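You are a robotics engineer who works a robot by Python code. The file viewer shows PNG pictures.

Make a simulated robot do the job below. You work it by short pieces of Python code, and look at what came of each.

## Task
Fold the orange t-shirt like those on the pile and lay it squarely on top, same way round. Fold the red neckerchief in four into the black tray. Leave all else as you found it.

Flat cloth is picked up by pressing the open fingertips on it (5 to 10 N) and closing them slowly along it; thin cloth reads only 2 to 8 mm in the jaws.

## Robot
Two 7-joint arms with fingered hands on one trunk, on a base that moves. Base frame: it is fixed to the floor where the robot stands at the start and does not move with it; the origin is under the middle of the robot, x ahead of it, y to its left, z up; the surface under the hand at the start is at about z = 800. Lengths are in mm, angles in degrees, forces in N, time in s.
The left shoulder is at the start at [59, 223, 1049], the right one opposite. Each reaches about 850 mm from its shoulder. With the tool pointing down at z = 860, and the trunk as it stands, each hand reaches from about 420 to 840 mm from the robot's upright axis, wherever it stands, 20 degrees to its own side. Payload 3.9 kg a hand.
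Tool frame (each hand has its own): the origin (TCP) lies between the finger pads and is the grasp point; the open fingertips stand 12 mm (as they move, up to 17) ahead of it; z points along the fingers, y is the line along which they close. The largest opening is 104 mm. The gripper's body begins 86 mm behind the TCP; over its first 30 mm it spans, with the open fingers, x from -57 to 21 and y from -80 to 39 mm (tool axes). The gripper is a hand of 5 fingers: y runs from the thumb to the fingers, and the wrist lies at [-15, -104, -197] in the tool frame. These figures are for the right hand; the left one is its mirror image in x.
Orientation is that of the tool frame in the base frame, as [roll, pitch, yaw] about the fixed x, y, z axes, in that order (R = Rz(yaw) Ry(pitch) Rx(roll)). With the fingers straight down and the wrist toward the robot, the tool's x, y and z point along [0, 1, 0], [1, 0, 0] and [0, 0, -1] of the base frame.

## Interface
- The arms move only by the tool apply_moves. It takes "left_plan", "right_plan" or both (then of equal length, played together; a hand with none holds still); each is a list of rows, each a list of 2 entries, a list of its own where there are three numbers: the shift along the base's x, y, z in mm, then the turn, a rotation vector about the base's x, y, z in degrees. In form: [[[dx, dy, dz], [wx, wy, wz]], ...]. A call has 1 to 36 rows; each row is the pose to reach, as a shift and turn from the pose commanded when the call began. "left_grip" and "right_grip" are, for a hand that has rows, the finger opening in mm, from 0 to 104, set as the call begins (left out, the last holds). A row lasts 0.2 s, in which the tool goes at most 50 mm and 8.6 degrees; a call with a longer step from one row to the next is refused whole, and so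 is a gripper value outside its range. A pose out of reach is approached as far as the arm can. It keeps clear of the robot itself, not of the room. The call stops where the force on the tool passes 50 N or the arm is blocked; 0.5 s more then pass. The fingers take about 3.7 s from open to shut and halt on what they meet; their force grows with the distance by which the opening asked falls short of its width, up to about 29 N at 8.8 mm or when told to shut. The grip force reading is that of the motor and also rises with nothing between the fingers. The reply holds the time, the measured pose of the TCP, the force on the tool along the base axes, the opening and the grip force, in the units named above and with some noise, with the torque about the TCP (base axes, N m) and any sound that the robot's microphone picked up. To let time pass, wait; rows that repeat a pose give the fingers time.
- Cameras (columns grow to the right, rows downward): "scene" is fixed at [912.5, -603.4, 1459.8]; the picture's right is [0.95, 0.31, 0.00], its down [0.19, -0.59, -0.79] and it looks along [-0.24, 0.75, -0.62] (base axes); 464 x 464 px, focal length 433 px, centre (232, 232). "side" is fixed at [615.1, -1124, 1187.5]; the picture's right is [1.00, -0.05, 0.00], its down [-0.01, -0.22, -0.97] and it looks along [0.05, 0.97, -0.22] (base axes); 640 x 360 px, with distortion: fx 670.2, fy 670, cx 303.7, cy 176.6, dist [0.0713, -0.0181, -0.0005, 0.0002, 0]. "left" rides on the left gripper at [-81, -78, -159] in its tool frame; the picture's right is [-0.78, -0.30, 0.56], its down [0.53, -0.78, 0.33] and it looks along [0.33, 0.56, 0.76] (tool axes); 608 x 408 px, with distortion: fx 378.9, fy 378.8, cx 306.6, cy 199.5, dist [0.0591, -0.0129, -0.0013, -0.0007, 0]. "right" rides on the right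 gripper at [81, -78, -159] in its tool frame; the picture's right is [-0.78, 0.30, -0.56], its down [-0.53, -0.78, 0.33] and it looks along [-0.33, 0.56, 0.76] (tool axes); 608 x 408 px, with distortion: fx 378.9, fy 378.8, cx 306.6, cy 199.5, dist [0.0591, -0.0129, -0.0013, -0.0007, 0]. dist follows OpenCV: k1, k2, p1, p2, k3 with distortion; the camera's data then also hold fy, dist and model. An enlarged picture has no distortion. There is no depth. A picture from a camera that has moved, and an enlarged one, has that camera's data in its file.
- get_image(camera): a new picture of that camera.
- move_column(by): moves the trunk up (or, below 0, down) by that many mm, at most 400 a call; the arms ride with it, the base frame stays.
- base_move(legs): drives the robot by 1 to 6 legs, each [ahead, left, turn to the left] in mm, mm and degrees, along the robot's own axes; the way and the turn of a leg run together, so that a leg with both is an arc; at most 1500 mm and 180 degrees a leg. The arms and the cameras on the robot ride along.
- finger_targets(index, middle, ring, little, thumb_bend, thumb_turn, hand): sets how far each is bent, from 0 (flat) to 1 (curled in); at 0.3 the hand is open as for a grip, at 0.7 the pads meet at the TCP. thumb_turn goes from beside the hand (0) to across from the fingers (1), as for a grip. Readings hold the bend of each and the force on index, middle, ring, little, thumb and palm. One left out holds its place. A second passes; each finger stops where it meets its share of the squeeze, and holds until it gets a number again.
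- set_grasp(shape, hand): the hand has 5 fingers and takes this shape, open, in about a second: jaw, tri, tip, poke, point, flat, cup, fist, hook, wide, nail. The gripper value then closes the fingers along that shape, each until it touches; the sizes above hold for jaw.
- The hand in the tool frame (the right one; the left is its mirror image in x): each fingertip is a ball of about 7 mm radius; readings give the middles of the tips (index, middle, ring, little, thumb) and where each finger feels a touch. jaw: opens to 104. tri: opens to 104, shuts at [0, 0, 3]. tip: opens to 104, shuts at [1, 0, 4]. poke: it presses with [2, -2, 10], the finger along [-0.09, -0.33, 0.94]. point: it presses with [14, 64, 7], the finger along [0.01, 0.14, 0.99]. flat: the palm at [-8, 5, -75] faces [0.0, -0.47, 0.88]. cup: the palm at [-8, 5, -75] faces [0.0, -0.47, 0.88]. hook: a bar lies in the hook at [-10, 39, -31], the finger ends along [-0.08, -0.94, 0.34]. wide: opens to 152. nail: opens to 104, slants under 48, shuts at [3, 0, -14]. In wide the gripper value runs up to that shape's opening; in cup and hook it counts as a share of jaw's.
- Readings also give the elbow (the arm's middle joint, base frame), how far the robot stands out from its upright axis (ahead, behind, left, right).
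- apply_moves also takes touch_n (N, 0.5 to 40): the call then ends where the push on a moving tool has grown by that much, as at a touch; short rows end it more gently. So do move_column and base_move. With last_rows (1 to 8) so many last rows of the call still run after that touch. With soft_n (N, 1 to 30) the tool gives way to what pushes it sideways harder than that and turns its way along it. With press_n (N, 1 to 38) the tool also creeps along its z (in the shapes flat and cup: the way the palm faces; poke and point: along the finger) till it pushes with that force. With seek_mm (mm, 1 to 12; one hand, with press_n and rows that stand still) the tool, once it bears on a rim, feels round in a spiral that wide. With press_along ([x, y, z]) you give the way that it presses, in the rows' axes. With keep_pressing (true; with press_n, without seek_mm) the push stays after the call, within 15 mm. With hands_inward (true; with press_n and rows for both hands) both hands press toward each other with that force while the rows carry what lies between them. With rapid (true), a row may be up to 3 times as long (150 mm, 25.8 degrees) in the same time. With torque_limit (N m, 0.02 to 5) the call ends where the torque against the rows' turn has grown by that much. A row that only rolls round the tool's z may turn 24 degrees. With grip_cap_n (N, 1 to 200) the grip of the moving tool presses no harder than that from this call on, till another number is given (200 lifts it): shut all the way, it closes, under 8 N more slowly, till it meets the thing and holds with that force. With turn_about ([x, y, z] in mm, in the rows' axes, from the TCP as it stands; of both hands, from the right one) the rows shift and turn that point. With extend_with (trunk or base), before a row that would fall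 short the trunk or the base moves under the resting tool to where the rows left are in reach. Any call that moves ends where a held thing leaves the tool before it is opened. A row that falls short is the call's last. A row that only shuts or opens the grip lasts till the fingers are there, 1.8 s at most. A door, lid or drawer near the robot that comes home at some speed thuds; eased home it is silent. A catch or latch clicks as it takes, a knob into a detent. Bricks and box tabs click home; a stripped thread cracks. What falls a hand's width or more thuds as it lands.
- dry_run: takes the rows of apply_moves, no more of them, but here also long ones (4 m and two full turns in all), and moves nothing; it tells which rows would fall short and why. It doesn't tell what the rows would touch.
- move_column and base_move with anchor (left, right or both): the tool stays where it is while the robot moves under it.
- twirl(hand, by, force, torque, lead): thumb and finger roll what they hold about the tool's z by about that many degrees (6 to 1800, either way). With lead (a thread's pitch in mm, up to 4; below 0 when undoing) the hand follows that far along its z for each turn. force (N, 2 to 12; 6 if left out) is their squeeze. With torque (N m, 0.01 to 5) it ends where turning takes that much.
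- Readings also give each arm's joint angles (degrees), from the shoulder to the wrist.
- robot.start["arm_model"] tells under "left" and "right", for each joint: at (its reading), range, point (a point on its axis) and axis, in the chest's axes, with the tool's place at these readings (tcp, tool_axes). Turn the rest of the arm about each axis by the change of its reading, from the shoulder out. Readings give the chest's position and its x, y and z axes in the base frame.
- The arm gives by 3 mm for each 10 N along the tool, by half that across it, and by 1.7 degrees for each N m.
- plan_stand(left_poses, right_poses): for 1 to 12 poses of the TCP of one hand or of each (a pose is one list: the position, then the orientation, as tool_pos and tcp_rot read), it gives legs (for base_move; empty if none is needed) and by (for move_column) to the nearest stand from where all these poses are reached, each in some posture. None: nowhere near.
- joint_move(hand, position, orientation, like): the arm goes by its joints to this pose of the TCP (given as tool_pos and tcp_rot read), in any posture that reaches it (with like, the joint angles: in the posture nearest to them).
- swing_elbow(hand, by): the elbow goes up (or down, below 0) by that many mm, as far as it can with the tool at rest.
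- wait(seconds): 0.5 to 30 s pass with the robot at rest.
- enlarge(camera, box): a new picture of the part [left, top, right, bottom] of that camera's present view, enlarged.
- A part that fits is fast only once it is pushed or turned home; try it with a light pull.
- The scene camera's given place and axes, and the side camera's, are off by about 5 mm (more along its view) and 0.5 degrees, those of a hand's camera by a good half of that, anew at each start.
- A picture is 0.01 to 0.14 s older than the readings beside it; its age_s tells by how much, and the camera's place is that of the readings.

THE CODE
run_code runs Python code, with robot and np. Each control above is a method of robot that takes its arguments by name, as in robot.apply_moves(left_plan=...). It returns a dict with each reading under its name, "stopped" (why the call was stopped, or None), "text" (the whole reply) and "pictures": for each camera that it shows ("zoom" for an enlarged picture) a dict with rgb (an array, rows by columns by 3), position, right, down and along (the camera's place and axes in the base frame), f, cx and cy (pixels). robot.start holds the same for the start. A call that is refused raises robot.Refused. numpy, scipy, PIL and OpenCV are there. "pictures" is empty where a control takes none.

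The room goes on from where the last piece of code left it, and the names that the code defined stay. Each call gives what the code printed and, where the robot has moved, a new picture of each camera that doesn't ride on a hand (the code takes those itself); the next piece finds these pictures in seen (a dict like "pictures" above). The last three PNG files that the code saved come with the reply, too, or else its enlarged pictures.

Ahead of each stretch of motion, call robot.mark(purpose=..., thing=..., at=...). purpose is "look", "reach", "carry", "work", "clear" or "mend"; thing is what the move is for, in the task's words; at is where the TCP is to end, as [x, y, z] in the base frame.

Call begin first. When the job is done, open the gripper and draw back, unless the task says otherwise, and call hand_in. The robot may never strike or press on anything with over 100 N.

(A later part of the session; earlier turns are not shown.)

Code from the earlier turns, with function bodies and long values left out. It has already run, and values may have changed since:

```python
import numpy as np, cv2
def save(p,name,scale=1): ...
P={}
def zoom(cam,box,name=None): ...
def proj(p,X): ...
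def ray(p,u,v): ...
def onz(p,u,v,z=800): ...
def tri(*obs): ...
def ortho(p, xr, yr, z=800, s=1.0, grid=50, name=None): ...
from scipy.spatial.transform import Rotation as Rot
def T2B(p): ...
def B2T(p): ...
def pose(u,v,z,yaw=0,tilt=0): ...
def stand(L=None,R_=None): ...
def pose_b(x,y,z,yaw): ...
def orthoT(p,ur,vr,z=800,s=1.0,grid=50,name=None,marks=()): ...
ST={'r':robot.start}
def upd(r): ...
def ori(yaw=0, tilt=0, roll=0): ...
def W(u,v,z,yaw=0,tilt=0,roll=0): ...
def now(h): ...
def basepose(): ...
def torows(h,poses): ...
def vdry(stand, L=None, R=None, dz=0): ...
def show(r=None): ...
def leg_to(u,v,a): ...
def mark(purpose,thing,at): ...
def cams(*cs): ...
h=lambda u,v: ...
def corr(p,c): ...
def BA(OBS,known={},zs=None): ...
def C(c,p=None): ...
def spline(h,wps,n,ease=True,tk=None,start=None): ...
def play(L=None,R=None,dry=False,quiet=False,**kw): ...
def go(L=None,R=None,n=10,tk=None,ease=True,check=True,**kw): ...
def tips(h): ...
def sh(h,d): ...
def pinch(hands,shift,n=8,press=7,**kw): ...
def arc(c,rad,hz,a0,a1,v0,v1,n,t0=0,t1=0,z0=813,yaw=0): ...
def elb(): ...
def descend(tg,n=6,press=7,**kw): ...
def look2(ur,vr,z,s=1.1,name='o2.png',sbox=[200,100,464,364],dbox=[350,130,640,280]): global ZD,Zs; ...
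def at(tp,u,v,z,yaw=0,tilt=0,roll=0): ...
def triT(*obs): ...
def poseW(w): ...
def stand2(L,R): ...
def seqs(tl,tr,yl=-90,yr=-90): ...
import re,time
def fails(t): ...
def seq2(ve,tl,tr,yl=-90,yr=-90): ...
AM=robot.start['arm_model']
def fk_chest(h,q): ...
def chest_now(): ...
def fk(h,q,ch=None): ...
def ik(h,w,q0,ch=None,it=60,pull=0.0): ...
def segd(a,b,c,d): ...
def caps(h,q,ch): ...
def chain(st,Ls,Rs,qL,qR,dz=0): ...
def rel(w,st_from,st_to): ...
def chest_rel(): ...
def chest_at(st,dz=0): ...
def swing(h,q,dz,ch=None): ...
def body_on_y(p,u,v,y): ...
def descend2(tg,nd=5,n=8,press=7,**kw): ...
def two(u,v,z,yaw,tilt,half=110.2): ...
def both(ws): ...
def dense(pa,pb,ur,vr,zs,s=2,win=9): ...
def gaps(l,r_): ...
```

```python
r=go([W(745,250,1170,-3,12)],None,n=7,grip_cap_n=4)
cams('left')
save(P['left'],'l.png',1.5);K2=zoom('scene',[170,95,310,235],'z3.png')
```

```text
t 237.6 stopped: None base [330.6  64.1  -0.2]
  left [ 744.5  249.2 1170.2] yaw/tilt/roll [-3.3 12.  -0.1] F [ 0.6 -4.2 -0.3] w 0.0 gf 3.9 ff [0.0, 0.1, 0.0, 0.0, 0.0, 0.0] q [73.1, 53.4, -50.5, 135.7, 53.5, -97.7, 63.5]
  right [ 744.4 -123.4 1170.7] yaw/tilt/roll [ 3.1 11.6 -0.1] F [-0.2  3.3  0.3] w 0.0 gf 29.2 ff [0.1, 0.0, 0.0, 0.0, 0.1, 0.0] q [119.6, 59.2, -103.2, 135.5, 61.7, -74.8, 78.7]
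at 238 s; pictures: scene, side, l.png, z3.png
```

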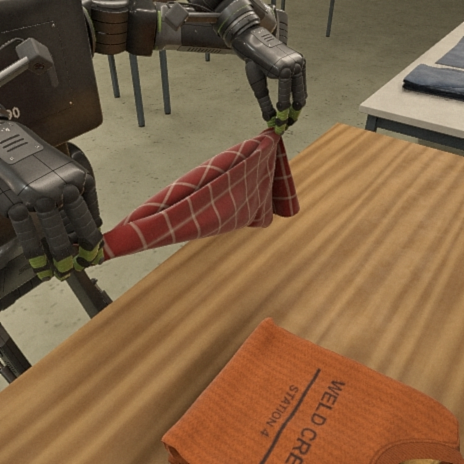

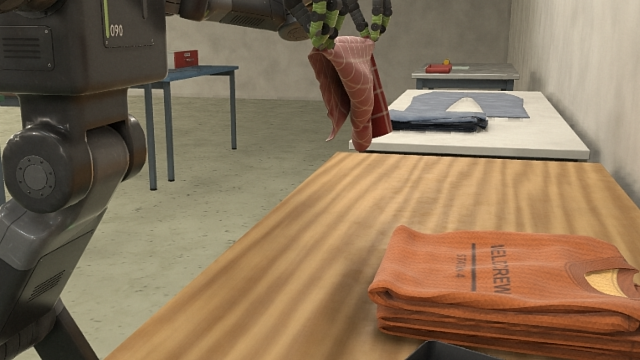

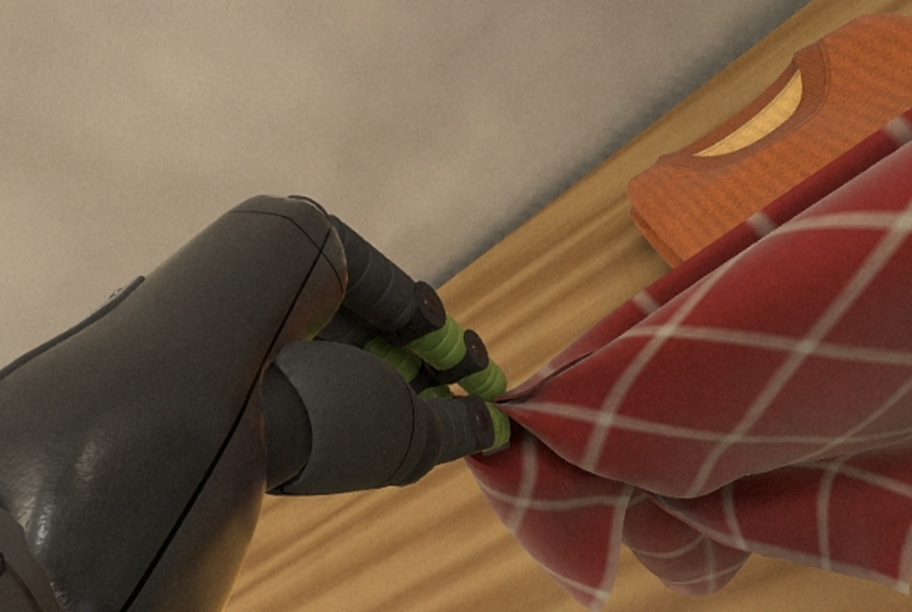

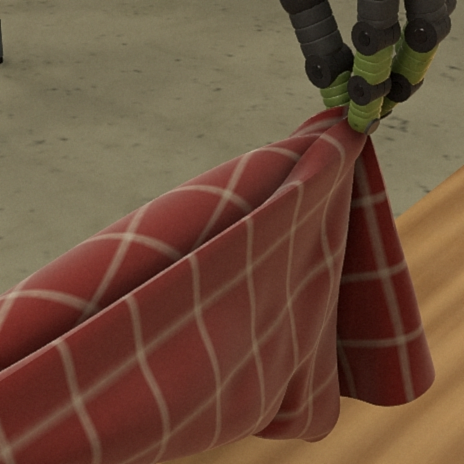

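```python
n=22;t=np.arange(1,n+1)/n;s=0.35*t+0.65*t*t*(3-2*t)
Lp=[];Rp=[]
for x in s:
    phi=np.radians(79*x);ln=np.interp(x,[0,0.15,1],[372,350,350])
    pr=np.array([745-10*x,-124+74*x,1170+180*x]);pl=pr+ln*np.array([0,np.cos(phi),-np.sin(phi)])
    Rp.append(W(*pr,3,12+16*x));Lp.append(W(*pl,-3*(1-x),12*(1-x),-70*x))
print(Lp[-1][0],gaps(Lp,Rp));tt=play(Lp,Rp,dry=True);print(tt)
if 'every row' in tt:
    mark('mend','red neckerchief',Lp[-1][0])
    r=play(Lp,Rp,grip_cap_n=200);elb()
    cams('left','right')
    save(P['left'],'l.png',1.5);K2=zoom('scene',[40,160,280,400],'z3.png');K1=zoom('side',[200,0,460,290],'z2.png')
```

```text
[ 735.           16.78314838 1006.43048579] [179, 180, 181, 183, 187, 195, 205, 214, 224, 234, 243, 252, 260, 268, 268, 266, 264, 262, 260, 258, 257, 256]
every row is in reach
t 245.0 stopped: None base [330.6  64.2  -0.1]
  left [ 735.4   17.7 1006.7] yaw/tilt/roll [  0.1  -0.3 -69.9] F [ 1.4 -1.9 -3.3] w 0.0 gf 28.8 ff [0.1, 0.1, 0.1, 0.0, 0.0, 0.1] q [22.1, 32.8, -48.7, 117.7, 28.9, -31.0, 88.3]
  right [ 734.9  -51.3 1349.8] yaw/tilt/roll [ 3.1 28.2 -0.2] F [ 0.   0.  -0.5] w 0.0 gf 28.7 ff [0.0, 0.0, 0.1, 0.0, 0.0, 0.0] q [135.7, 43.9, -90.0, 127.9, 70.8, -85.5, 82.9]
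elbows [ 458.  449. 1002.] [ 515. -374. 1438.] chest [ 300.   61. 1259.]
at 246 s; pictures: scene, side, l.png, z3.png, z2.png
```

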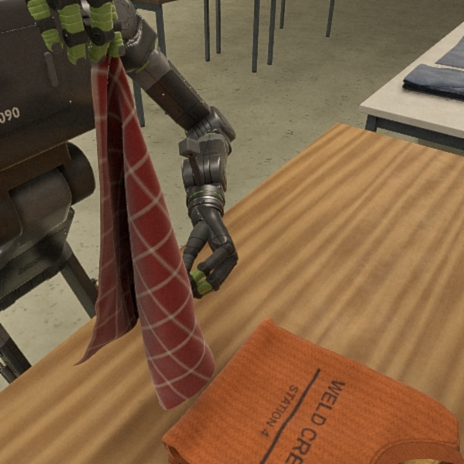

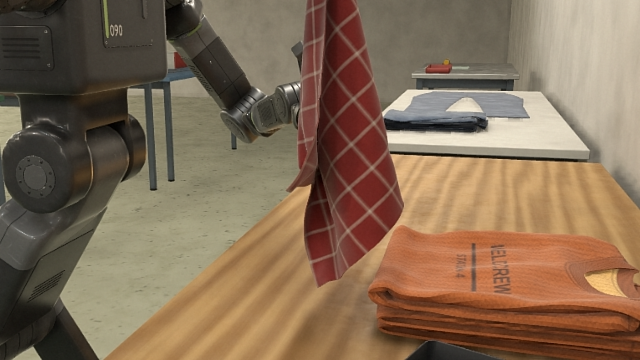

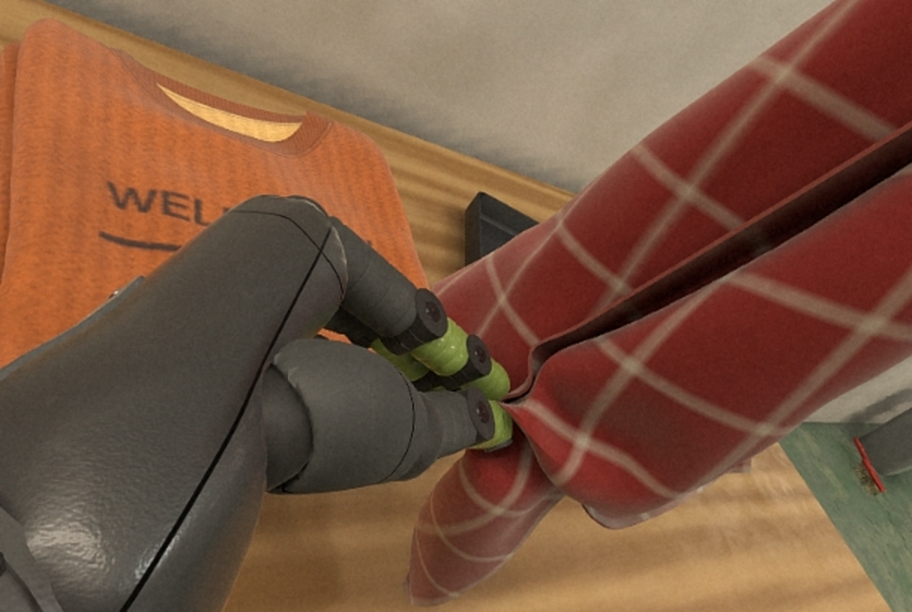

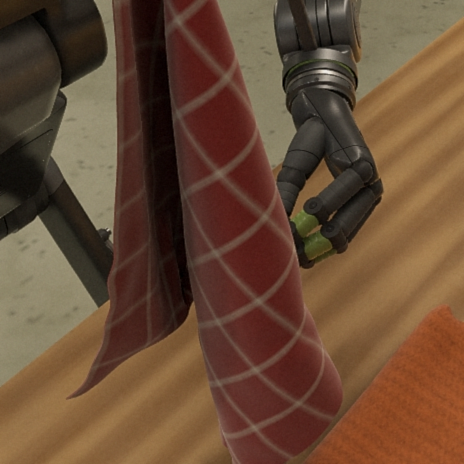

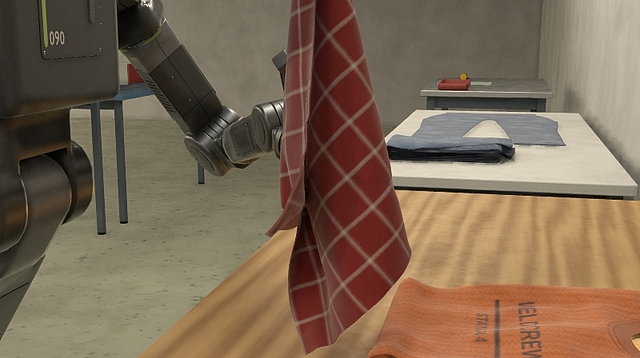

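```python
r=go([W(735.4,19,1007,0,0,-70),W(735.4,42,1014,0,0,-70)],None,n=9,tk=[0.5,1],left_grip=40)
time.sleep(2.5)
cams('left','right')
save(P['left'],'l.png',2);K2=zoom('scene',[40,180,280,420],'z3.png');K1=zoom('side',[230,80,460,310],'z2.png')
```

```text
t 249.6 stopped: None base [330.6  64.1  -0.1]
  left [ 735.2   42.  1014.1] yaw/tilt/roll [  0.1   0.4 -70. ] F [ 1.4 -2.  -3.8] w 40.3 gf 0.0 ff [0.0, 0.0, 0.1, 0.0, 0.1, 0.1] q [23.0, 38.0, -48.7, 119.6, 31.4, -28.4, 89.2]
  right [ 734.9  -51.1 1349.9] yaw/tilt/roll [ 3.1 28.2 -0.2] F [-0.1 -0.   0. ] w 0.0 gf 28.6 ff [0.0, 0.0, 0.1, 0.1, 0.0, 0.1] q [135.8, 43.9, -89.9, 127.8, 70.8, -85.5, 82.8]
at 250 s; pictures: scene, side, l.png, z3.png, z2.png
```

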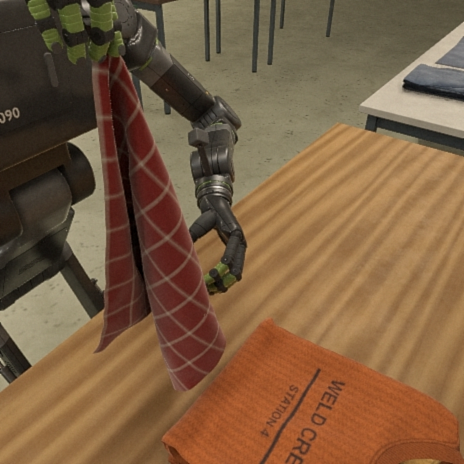

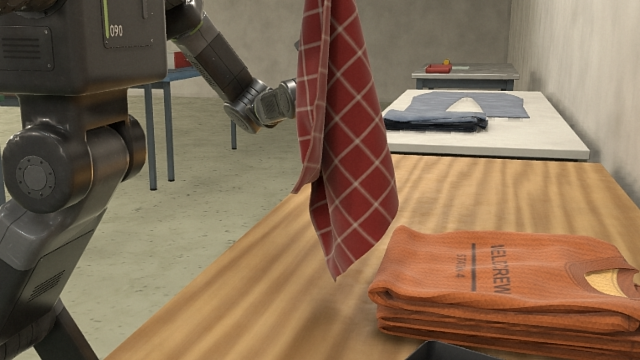

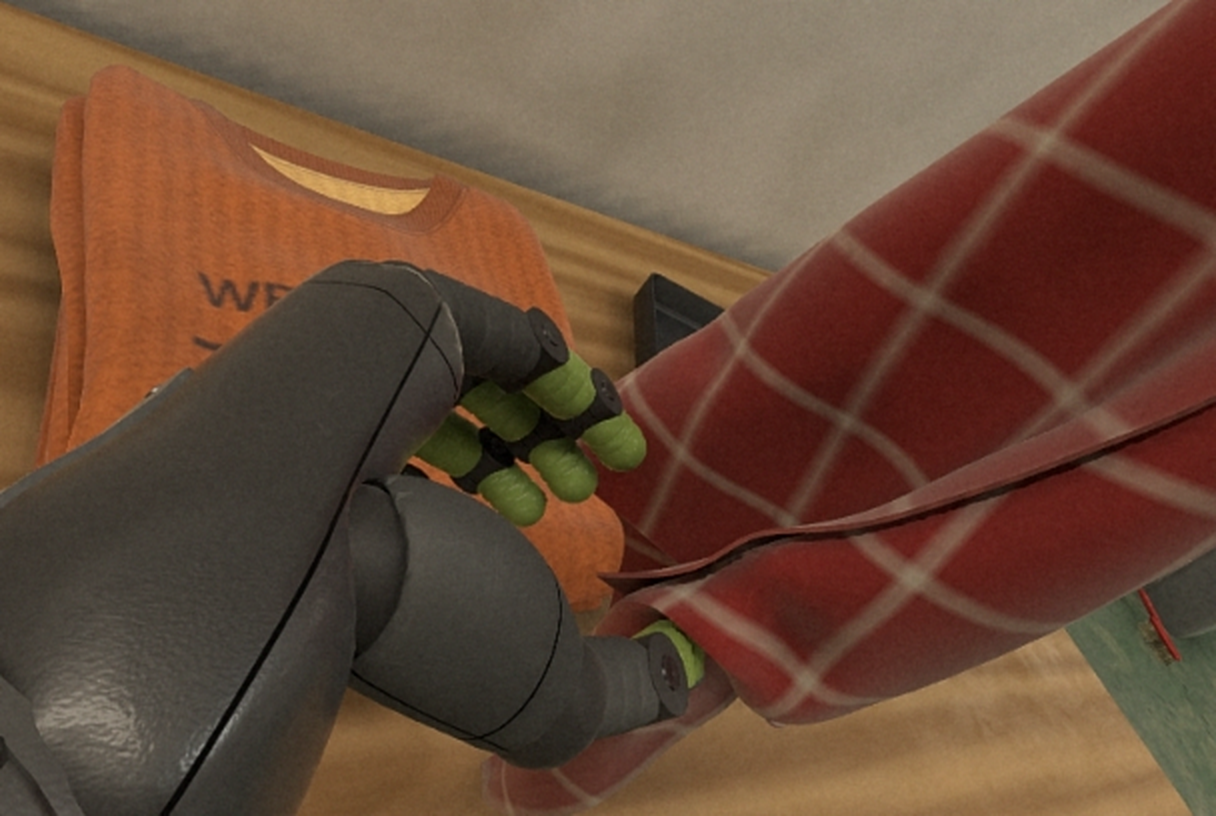

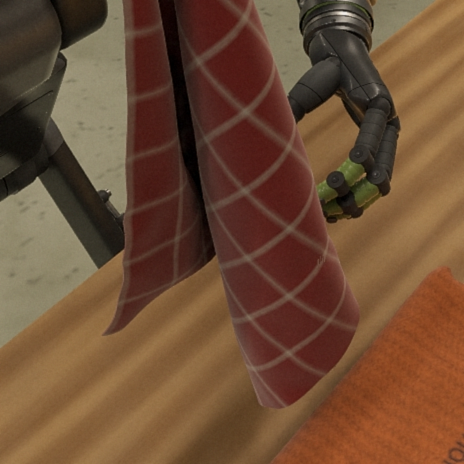

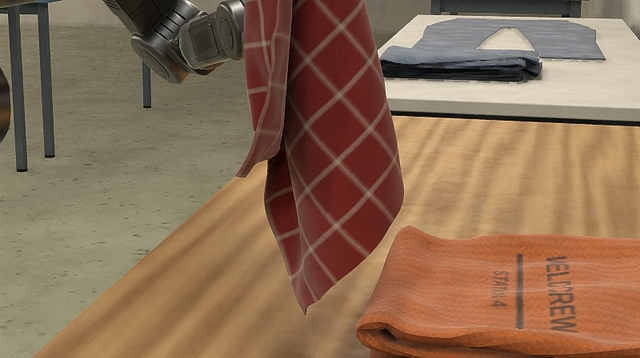

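```python
cams('left','right');PL1=P['left']
save(P['right'],'r.png',1.5)
KL=zoom('left',[260,220,440,380],'z1.png')
print(tips('left').round())
o,d=ray(C('left'),*h(598,575));o=B2T(o);d=B2T(d)
for t_ in (170,180,190,200,210,220): 
    X=o+d*t_;print(X.round(),np.linalg.norm(X-now('right')[0]).round(),proj(C('right'),T2B(X)).round())
```

```text
[[ 762.   37. 1019.]
 [ 762.   43. 1003.]
 [ 764.   51.  988.]
 [ 765.   67.  978.]
 [ 706.   39. 1013.]]
[ 721.   63. 1024.] 346.0 [-122.  476.]
[ 725.   57. 1017.] 350.0 [-110.  477.]
[ 728.   51. 1010.] 355.0 [-98. 478.]
[ 732.   46. 1003.] 360.0 [-86. 478.]
[736.  40. 996.] 366.0 [-76. 479.]
[740.  34. 989.] 371.0 [-66. 479.]
at 250 s; pictures: r.png, z1.png
```

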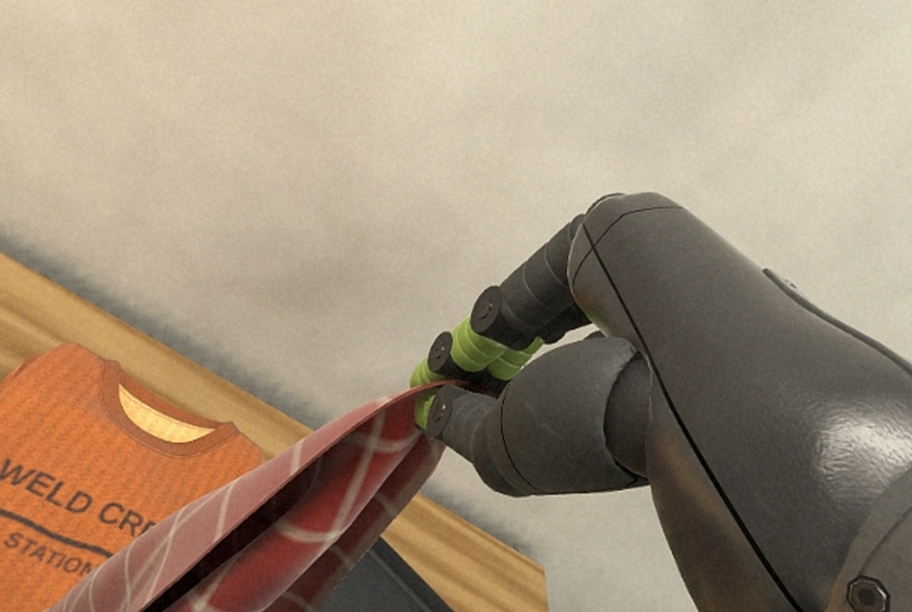

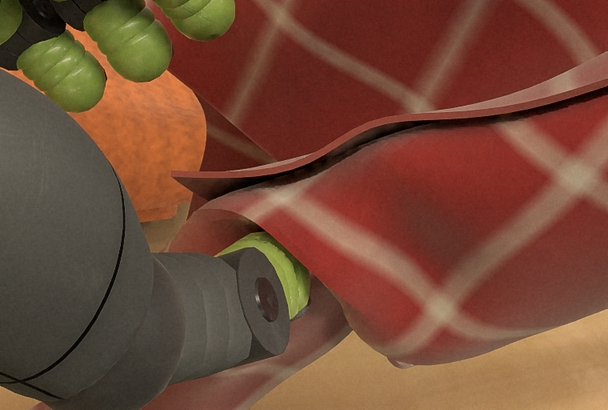

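```python
r=go([W(745,92,1030,0,0,-70)],None,n=6)
time.sleep(3)
cams('left','right','scene','side');PL2=P['left']
save(P['left'],'l.png',2);K2=zoom('scene',[40,180,280,420],'z3.png');K1=zoom('side',[230,80,460,310],'z2.png')
```

```text
t 251.7 stopped: None base [330.6  64.1  -0.2]
  left [ 745.3   92.  1029.3] yaw/tilt/roll [  0.2  -0.4 -69.8] F [ 1.6 -1.6 -3.5] w 40.3 gf 0.1 ff [0.1, 0.0, 0.0, 0.1, 0.0, 0.0] q [27.1, 48.4, -49.4, 120.4, 42.7, -23.3, 87.1]
  right [ 734.9  -50.6 1349.9] yaw/tilt/roll [ 3.2 28.2 -0.3] F [-0.2  0.1  0. ] w 0.0 gf 29.1 ff [0.0, 0.0, 0.1, 0.0, 0.0, 0.0] q [135.8, 43.9, -89.9, 127.8, 70.8, -85.5, 82.8]
at 256 s; pictures: scene, side, l.png, z3.png, z2.png
```

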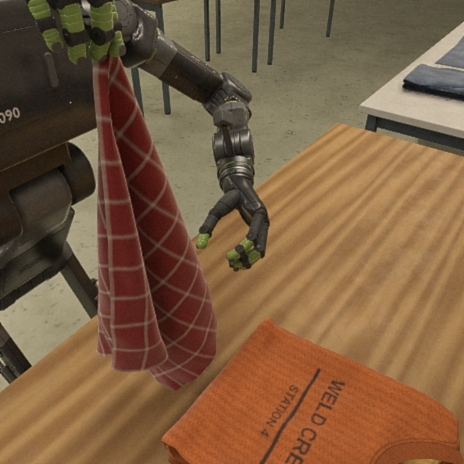

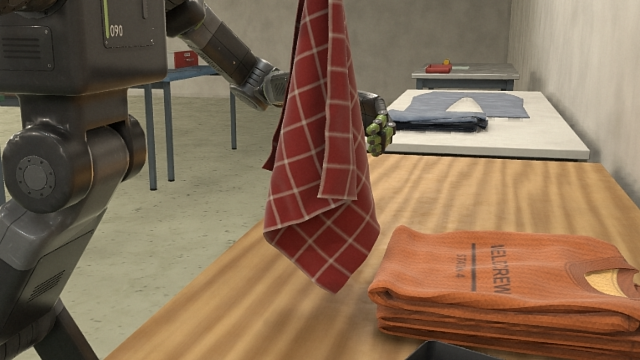

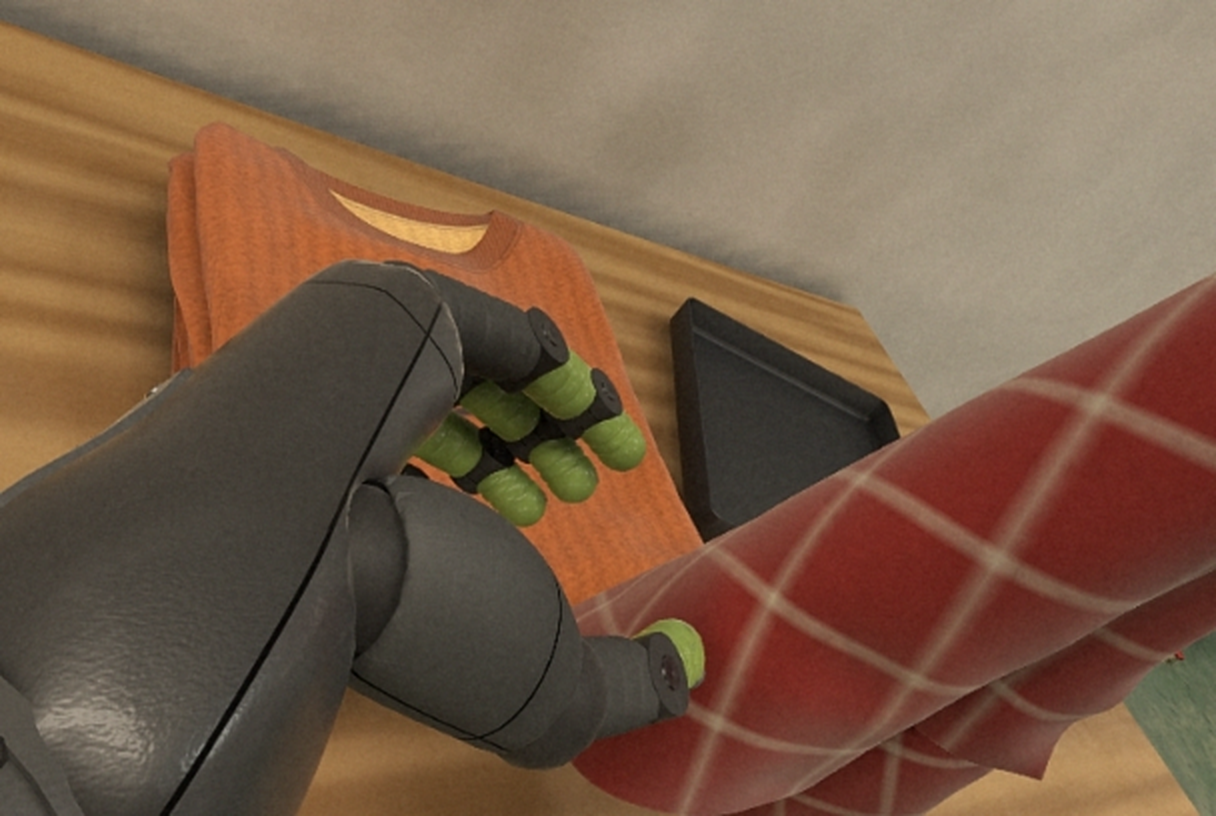

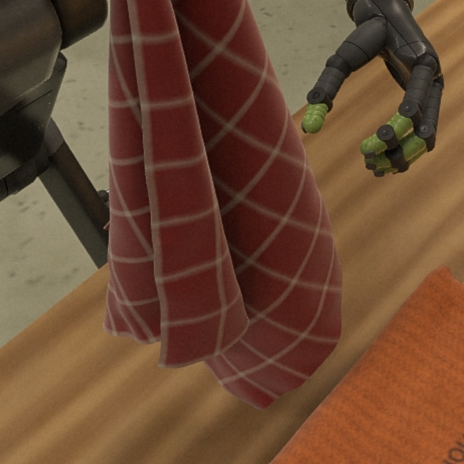

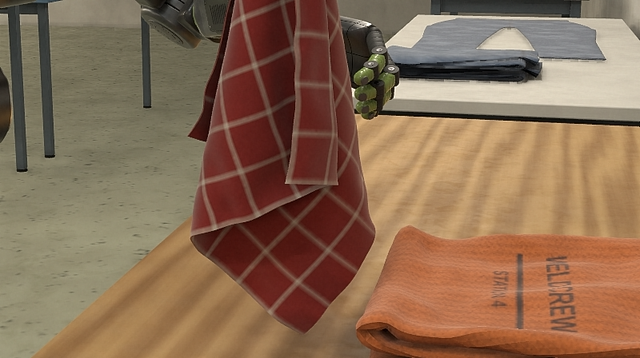

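```python
show()
cams('left','right','scene','side')
save(P['left'],'l.png',2); save(P['scene'],'sc.png',2); save(P['side'],'sd.png',2)
```

```text
t 251.7 stopped: None base [330.6  64.1  -0.2]
  left [ 745.3   92.  1029.3] yaw/tilt/roll [  0.2  -0.4 -69.8] F [ 1.6 -1.6 -3.5] w 40.3 gf 0.1 ff [0.1, 0.0, 0.0, 0.1, 0.0, 0.0] q [27.1, 48.4, -49.4, 120.4, 42.7, -23.3, 87.1]
  right [ 734.9  -50.6 1349.9] yaw/tilt/roll [ 3.2 28.2 -0.3] F [-0.2  0.1  0. ] w 0.0 gf 29.1 ff [0.0, 0.0, 0.1, 0.0, 0.0, 0.0] q [135.8, 43.9, -89.9, 127.8, 70.8, -85.5, 82.8]
at 259 s; pictures: l.png, sc.png, sd.png
```

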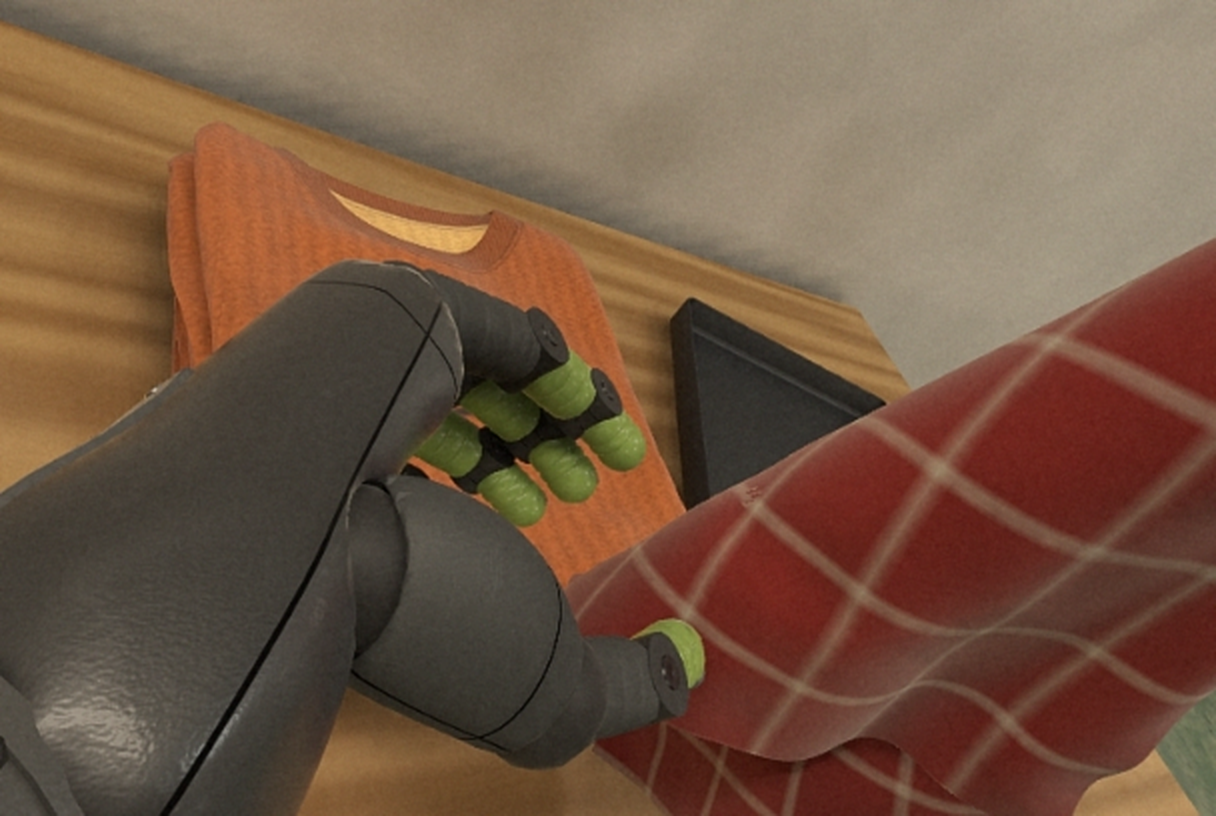

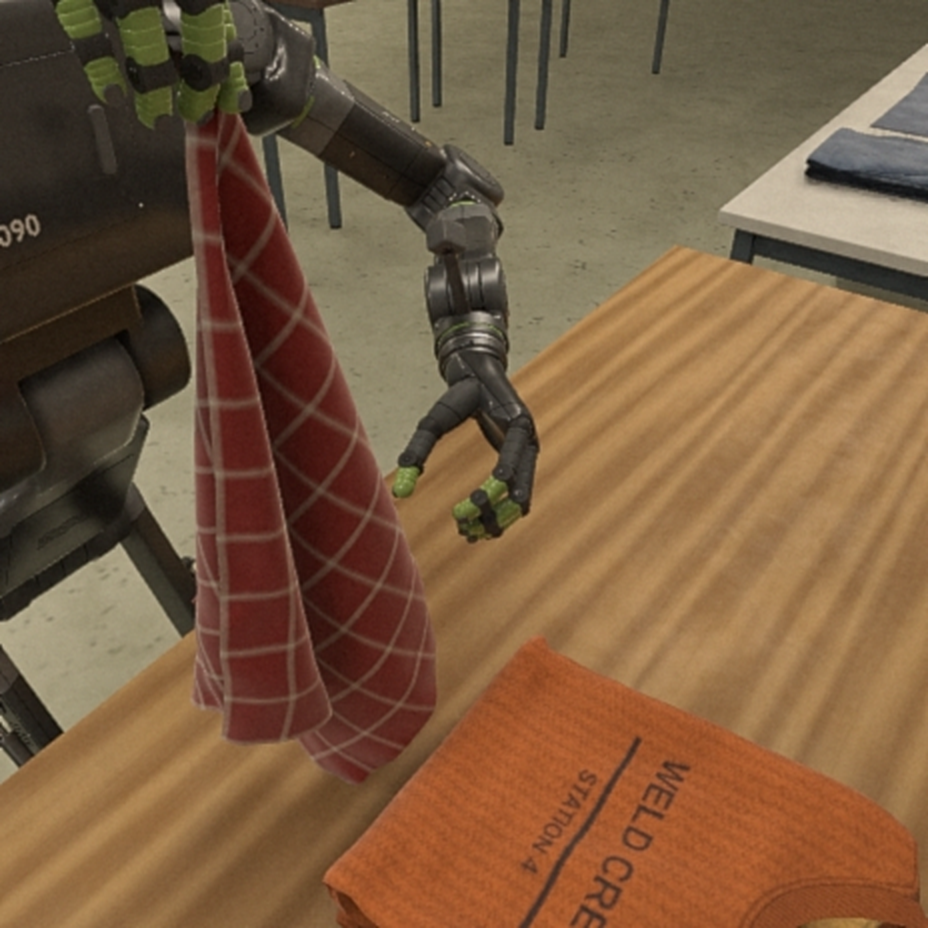

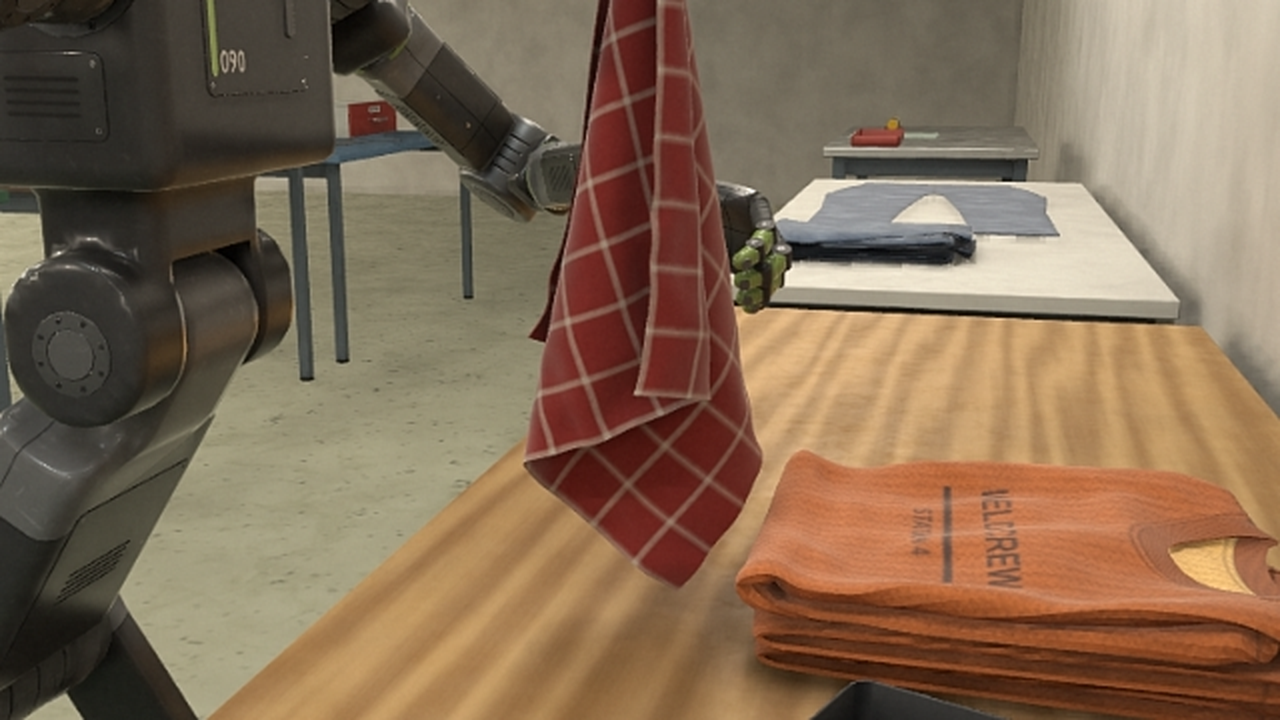

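```python
PL3=P['left']; PR3=P['right']; PS3=P['side']; PC3=P['scene']
save(PR3,'r.png',2)
K3=zoom('side',[240,90,400,240],'k3.png')
print(K3['rgb'].shape)
KL3=zoom('left',[380,250,608,408],'kl3.png')
print(KL3['rgb'].shape)
```

```text
(358, 640, 3)
(410, 608, 3)
at 259 s; pictures: r.png, k3.png, kl3.png
```

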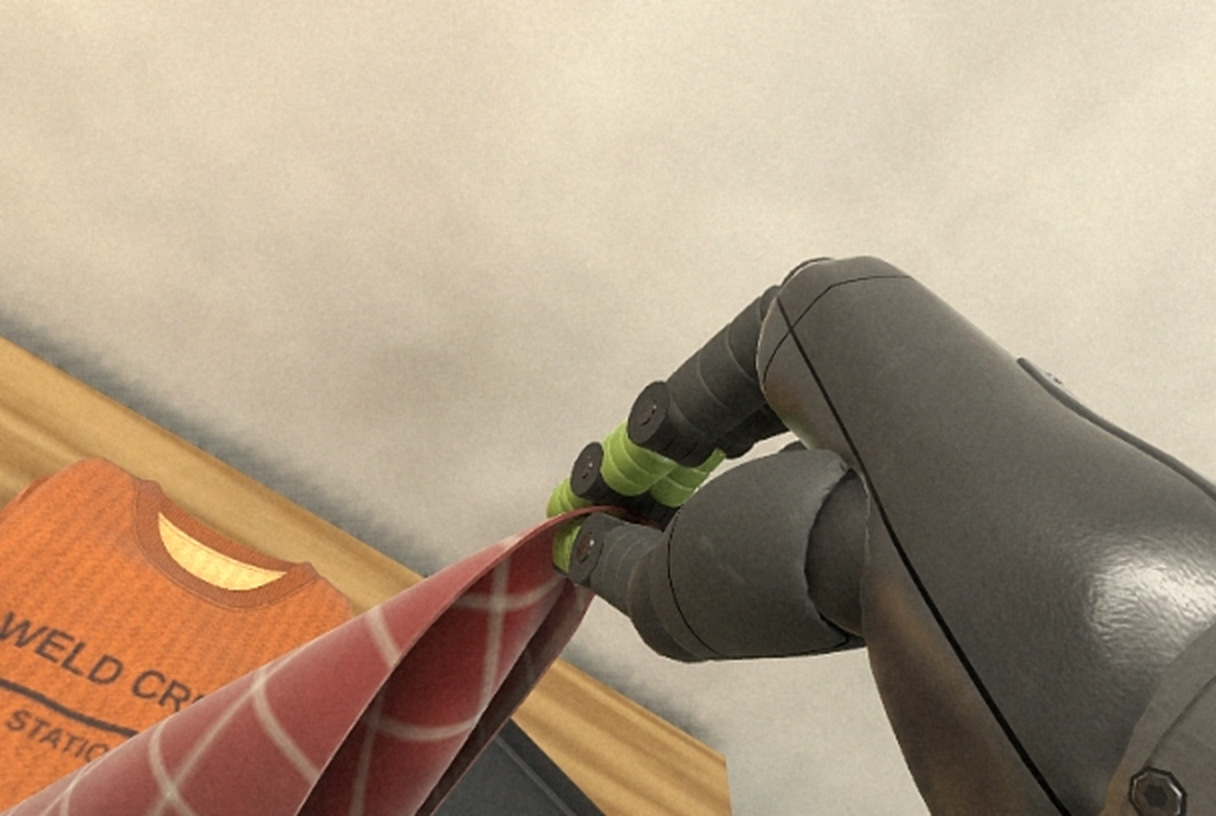

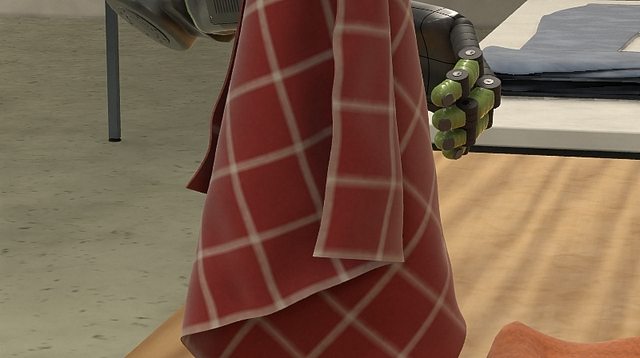

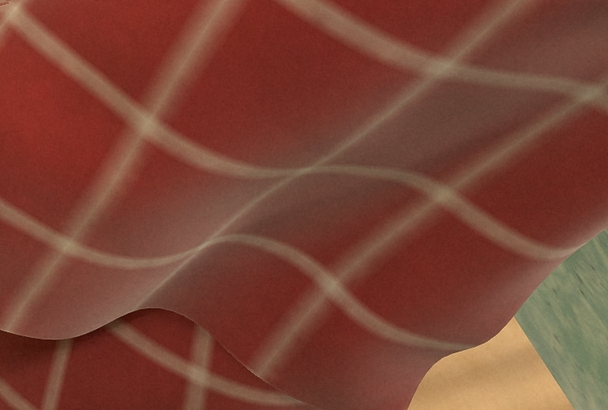

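```python
for px in [(1050,850),(1060,840),(1040,860),(1030,850)]:
    X,e=triT(('side',K3,186,188),('left',PL3,*h(*px)));print(px,X,e,np.linalg.norm(X-now('right')[0]))
K4=zoom('side',[250,130,310,190],'k4.png')
K5=zoom('scene',[70,250,230,410],'k5.png')
print(K4['rgb'].shape,K5['rgb'].shape)
```

```text
(1050, 850) [653. -70. 999.] [0.0, 0.0] 360.85487012088913
(1060, 840) [ 654.  -76. 1001.] [0.3, 0.3] 359.05720894211515
(1040, 860) [651. -65. 998.] [0.2, 0.2] 362.0526853259706
(1030, 850) [653. -65. 997.] [1.9, 1.9] 362.5676080180385
(358, 640, 3) (464, 464, 3)
at 259 s; pictures: k4.png, k5.png
```

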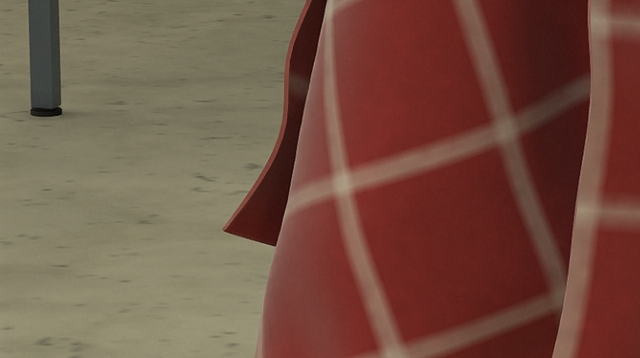

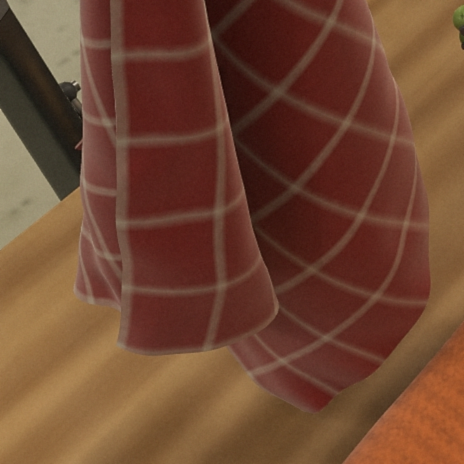

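```python
X,e=triT(('side',K4,223,231),('scene',K5,76,149));print('k3',X,e,np.linalg.norm(X-now('right')[0]))
k3=X
print('in left 2x px',proj(C('left',PL3),T2B(X))*2)
# k4
X,e=triT(('side',K3,314,256),('scene',K5,120,347));print('k4',X,e,np.linalg.norm(X-now('right')[0]))
X,e=triT(('side',PS3,*h(680,588)),('scene',K5,315,412));print('k1',X,e,np.linalg.norm(X-now('right')[0]))
X,e=triT(('side',PS3,*h(525,462)),('scene',K5,76,295));print('near fold',X,e,np.linalg.norm(X-now('right')[0]))
X,e=triT(('side',PS3,*h(712,400)),('scene',K5,279,310));print('k4 fold',X,e,np.linalg.norm(X-now('right')[0]))
X,e=triT(('side',PS3,*h(762,462)),('scene',K5,431,295));print('far fold',X,e,np.linalg.norm(X-now('right')[0]))
K6=zoom('scene',[80,280,125,325],'k6.png')
for c in ('scene','side','left','right'):
    print(c,B2T(C(c)['position']).round())
```

```text
k3 [651. -68. 999.] [0.2, 0.2] 361.21252344758386
in left 2x px [1048.35190436  856.54395325]
k4 [ 738. -125.  979.] [0.5, 0.5] 378.29250471545436
k1 [751. -30. 815.] [2.2, 2.2] 535.5396812732376
near fold [658. -95. 920.] [1.5, 1.5] 438.97389489650965
k4 fold [774. -63. 963.] [0.7, 0.7] 389.0650476053298
far fold [797.  23. 896.] [0.8, 0.8] 464.00709041375694
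scene [1047. -302. 1453.]
side [ 915. -901. 1185.]
left [ 668.  214. 1162.]
right [ 586.   23. 1453.]
at 259 s; pictures: k6.png
```

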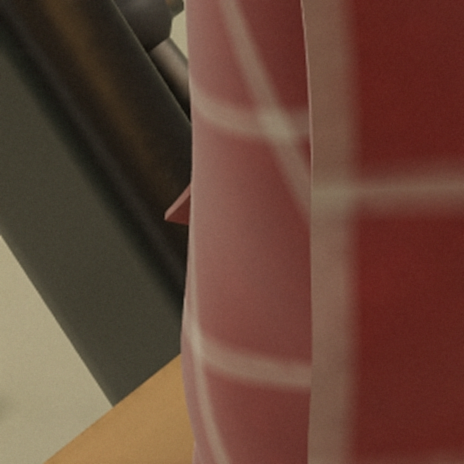

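```python
from scipy.optimize import least_squares
G={(380,0):(1048,856),(350.5,0):(1140,765),(312,0):(1205,695),(350.5,30):(1010,720),(312,30):(1090,650),(380,30):(950,792),
   (350.5,68):(915,685),(312,68):(975,632),(380,68):(850,740),(350.5,107):(800,690),(380,107):(755,752),(350.5,145):(690,612),(312,107):(862,595),(312,145):(755,505),(273.5,68):(1087,551),(273.5,30):(1203,571),(273.5,107):(940,467),(350.5,184):(635,555),(235,107):(1053,341)}
keys=list(G);cp=C('left',PL3)
rays=[ray(cp,*h(*G[k])) for k in keys]
O=B2T(rays[0][0]);D=np.array([B2T(r_[1]) for r_ in rays])
A=now('right')[0];ap=np.array([19,8.])
def res(t):
    X=O+D*t[:,None];r_=[]
    for i,k in enumerate(keys):
        r_.append(0.5*(np.linalg.norm(X[i]-A)-np.linalg.norm(np.array(k)-ap)))
        for j in range(i):
            d=np.linalg.norm(np.array(k)-keys[j])
            if d<41: r_.append(np.linalg.norm(X[i]-X[j])-d*0.98)
    r_+=list(2*(X[0]-k3))
    return np.array(r_)
s=least_squares(res,np.full(len(keys),280.))
XG={k:O+D[i]*s.x[i] for i,k in enumerate(keys)}
for k in sorted(keys,key=lambda k:(-k[0],k[1])): print(k,XG[k].round())
print(np.abs(s.fun).max())
```

```text
(380, 0) [ 651.  -67. 1000.]
(380, 30) [676. -44. 993.]
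(380, 68) [698. -12. 988.]
(380, 107) [701.  26. 982.]
(350.5, 0) [ 666.  -75. 1038.]
(350.5, 30) [ 688.  -50. 1021.]
(350.5, 68) [ 704.  -15. 1018.]
(350.5, 107) [ 709.   27. 1009.]
(350.5, 145) [ 735.   57. 1008.]
(350.5, 184) [765.  51. 986.]
(312, 0) [ 677.  -61. 1071.]
(312, 30) [ 696.  -39. 1060.]
(312, 68) [ 707.   -2. 1051.]
(312, 107) [ 721.   33. 1046.]
(312, 145) [ 750.   55. 1043.]
(273.5, 30) [ 701.  -34. 1098.]
(273.5, 68) [ 711.    1. 1090.]
(273.5, 107) [ 739.   28. 1081.]
(235, 107) [ 750.   23. 1119.]
13.252524456177017
at 259 s; pictures: none, as the robot has not moved
```

```python
print(np.array(AM['left']['range']).tolist(),np.array(AM['right']['range']).tolist())
qL0=np.array(ST['r']['left_joint angles']);qR0=np.array(ST['r']['right_joint angles']);ch=chest_now()
def marg(h_,q):
    rg=np.array(AM[h_]['range']);return np.minimum(q-rg[:,0],rg[:,1]-q).min()
pin_rel=np.array([668,-58,1010.])-now('right')[0]
def ikpath(h_,w,q0,n=6):
    q=q0
    for p in spline(h_,[w],n,ease=False): q,e=ik(h_,p,q,ch,it=25)
    q,e=ik(h_,w,q,ch)
    return q,e
for (u,v) in [(735,-51),(800,-51),(800,50),(860,50),(800,150),(860,150)]:
    for ry in (3,-15,-30,-45):
        wr=W(u,v,1350,ry,28);qr,er=ikpath('right',wr,qR0)
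        if er>2: print(u,v,ry,'right no',round(er));continue
        pp=wr[0]+Rot.from_euler('z',ry-3,degrees=True).apply(pin_rel)
        o=[]
        for dy in (90,105,120):
            ql,el=ikpath('left',W(*pp,ry-3+dy,0,-90),qL0)
            o.append((dy,round(el),ql.round().astype(int).tolist()))
        print(u,v,ry,qr.round().astype(int).tolist(),o)
```

```text
[[-66.0, 170.0], [-23.0, 147.0], [-147.0, 147.0], [2.0, 144.0], [-164.0, 164.0], [-115.0, 115.0], [-172.0, 172.0]] [[-66.0, 170.0], [-23.0, 147.0], [-147.0, 147.0], [2.0, 144.0], [-164.0, 164.0], [-115.0, 115.0], [-172.0, 172.0]]
735 -51 3 [135, 44, -90, 127, 71, -85, 83] [(90, 4, [13, -23, -77, 72, -86, -115, 172]), (105, 47, [10, -23, -71, 71, -93, -115, 171]), (120, 90, [7, -23, -66, 70, -99, -115, 170])]
735 -51 -15 [139, 32, -94, 123, 73, -101, 98] [(90, 0, [-13, -17, -59, 94, -107, -74, 169]), (105, 0, [5, -20, -70, 80, -95, -105, 169]), (120, 26, [9, -23, -70, 72, -94, -115, 171])]
735 -51 -30 [140, 23, -97, 116, 77, -112, 108] [(90, 0, [2, 2, -71, 107, -83, -76, 164]), (105, 0, [-14, -16, -56, 97, -107, -70, 168]), (120, 0, [10, -16, -74, 83, -89, -109, 168])]
735 -51 -45 [149, 13, -110, 107, 89, -111, 117] [(90, 0, [-29, -14, -34, 116, -85, -14, 148]), (105, 0, [-28, -17, -41, 109, -112, -35, 169]), (120, 0, [-9, -12, -59, 99, -100, -74, 166])]
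800 -51 3 [131, 42, -93, 117, 65, -79, 77] [(90, 10, [22, -23, -73, 68, -77, -111, 172]), (105, 48, [22, -23, -71, 65, -80, -115, 172]), (120, 91, [20, -23, -65, 63, -86, -115, 172])]
800 -51 -15 [134, 31, -97, 113, 65, -95, 91] [(90, 0, [-7, -22, -50, 88, -106, -66, 169]), (105, 0, [12, -23, -63, 73, -91, -99, 172]), (120, 27, [21, -23, -69, 66, -81, -115, 172])]
800 -51 -30 [135, 22, -100, 106, 69, -106, 101] [(90, 0, [-19, -23, -36, 102, -108, -32, 166]), (105, 0, [-8, -21, -47, 91, -105, -63, 168]), (120, 0, [6, -23, -57, 77, -97, -92, 171])]
800 -51 -45 [139, 13, -108, 96, 77, -112, 109] [(90, 0, [-14, -12, -33, 110, -68, -20, 139]), (105, 0, [-18, -21, -35, 103, -103, -31, 163]), (120, 0, [-10, -22, -44, 93, -106, -59, 168])]
800 50 3 [131, 24, -93, 109, 65, -83, 86] [(90, 0, [-4, -21, -48, 89, -106, -83, 169]), (105, 0, [13, -21, -57, 74, -94, -111, 171]), (120, 34, [15, -23, -53, 69, -96, -115, 172])]
800 50 -15 [133, 13, -96, 102, 68, -97, 97] [(90, 0, [0, 1, -56, 106, -85, -76, 164]), (105, 0, [-9, -19, -44, 95, -107, -73, 168]), (120, 0, [3, -22, -48, 82, -103, -98, 170])]
800 50 -30 [134, 5, -99, 92, 72, -108, 104] [(90, 0, [-25, -19, -24, 116, -92, -17, 154]), (105, 0, [2, 4, -56, 108, -82, -77, 164]), (120, 0, [-9, -17, -42, 97, -105, -72, 168])]
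800 50 -45 [137, -4, -106, 80, 81, -113, 109] [(90, 0, [-19, -7, -18, 120, -20, -13, 97]), (105, 0, [-22, -16, -23, 116, -83, -19, 149]), (120, 0, [-21, -21, -29, 109, -107, -38, 166])]
860 50 3 [127, 22, -95, 98, 62, -76, 79] [(90, 0, [6, -22, -43, 81, -100, -81, 170]), (105, 7, [21, -23, -52, 66, -88, -107, 172]), (120, 37, [26, -23, -52, 60, -85, -115, 172])]
860 50 -15 [129, 12, -99, 91, 63, -91, 91] [(90, 0, [-8, -19, -32, 99, -100, -47, 164]), (105, 0, [2, -19, -41, 87, -100, -74, 168]), (120, 0, [15, -22, -46, 72, -95, -98, 172])]
860 50 -30 [130, 3, -101, 80, 67, -102, 97] [(90, 0, [-12, -17, -22, 108, -79, -21, 146]), (105, 0, [-10, -21, -28, 101, -102, -41, 164]), (120, 0, [-1, -22, -35, 89, -104, -67, 169])]
860 50 -45 [129, -6, -105, 66, 70, -111, 100] [(90, 0, [-8, -7, -16, 111, -16, -15, 97]), (105, 0, [-10, -15, -21, 108, -74, -22, 144]), (120, 0, [-7, -18, -28, 101, -96, -43, 162])]
800 150 3 [131, 6, -93, 95, 65, -84, 89] [(90, 0, [-17, -20, -32, 106, -110, -61, 169]), (105, 0, [-6, -20, -37, 94, -109, -85, 169]), (120, 0, [7, -21, -40, 81, -105, -107, 170])]
800 150 -15 [133, -4, -96, 84, 69, -98, 97] [(90, 0, [-28, -23, -18, 119, -106, -23, 167]), (105, 0, [-3, 4, -48, 111, -87, -83, 164]), (120, 0, [-11, -21, -32, 100, -111, -75, 169])]
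800 150 -30 [134, -13, -99, 72, 73, -107, 101] [(90, 0, [-26, -16, -8, 124, -29, -9, 101]), (105, 0, [-27, -21, -16, 120, -99, -22, 162]), (120, 0, [-9, -1, -40, 112, -91, -72, 164])]
800 150 -45 [133, -23, -104, 54, 77, -115, 102] [(90, 0, [-19, 10, -9, 124, -3, -13, 99]), (105, 0, [-24, -13, -7, 124, -26, -11, 101]), (120, 0, [-24, -19, -14, 120, -92, -23, 158])]
860 150 3 [127, 5, -95, 85, 62, -78, 82] [(90, 0, [-6, -21, -27, 98, -105, -60, 167]), (105, 0, [5, -21, -32, 85, -104, -85, 170]), (120, 1, [22, -18, -44, 69, -90, -113, 172])]
860 150 -15 [129, -6, -98, 73, 65, -92, 90] [(90, 0, [-16, -23, -14, 111, -95, -25, 157]), (105, 0, [-10, -22, -22, 103, -106, -50, 167]), (120, 0, [1, -20, -29, 91, -105, -77, 168])]
860 150 -30 [129, -16, -102, 58, 68, -101, 93] [(90, 0, [-14, -15, -6, 116, -28, -13, 101]), (105, 0, [-14, -20, -12, 112, -89, -25, 154]), (120, 0, [-9, -21, -20, 104, -104, -48, 165])]
860 150 -45 right no 11
at 259 s; pictures: none, as the robot has not moved
```

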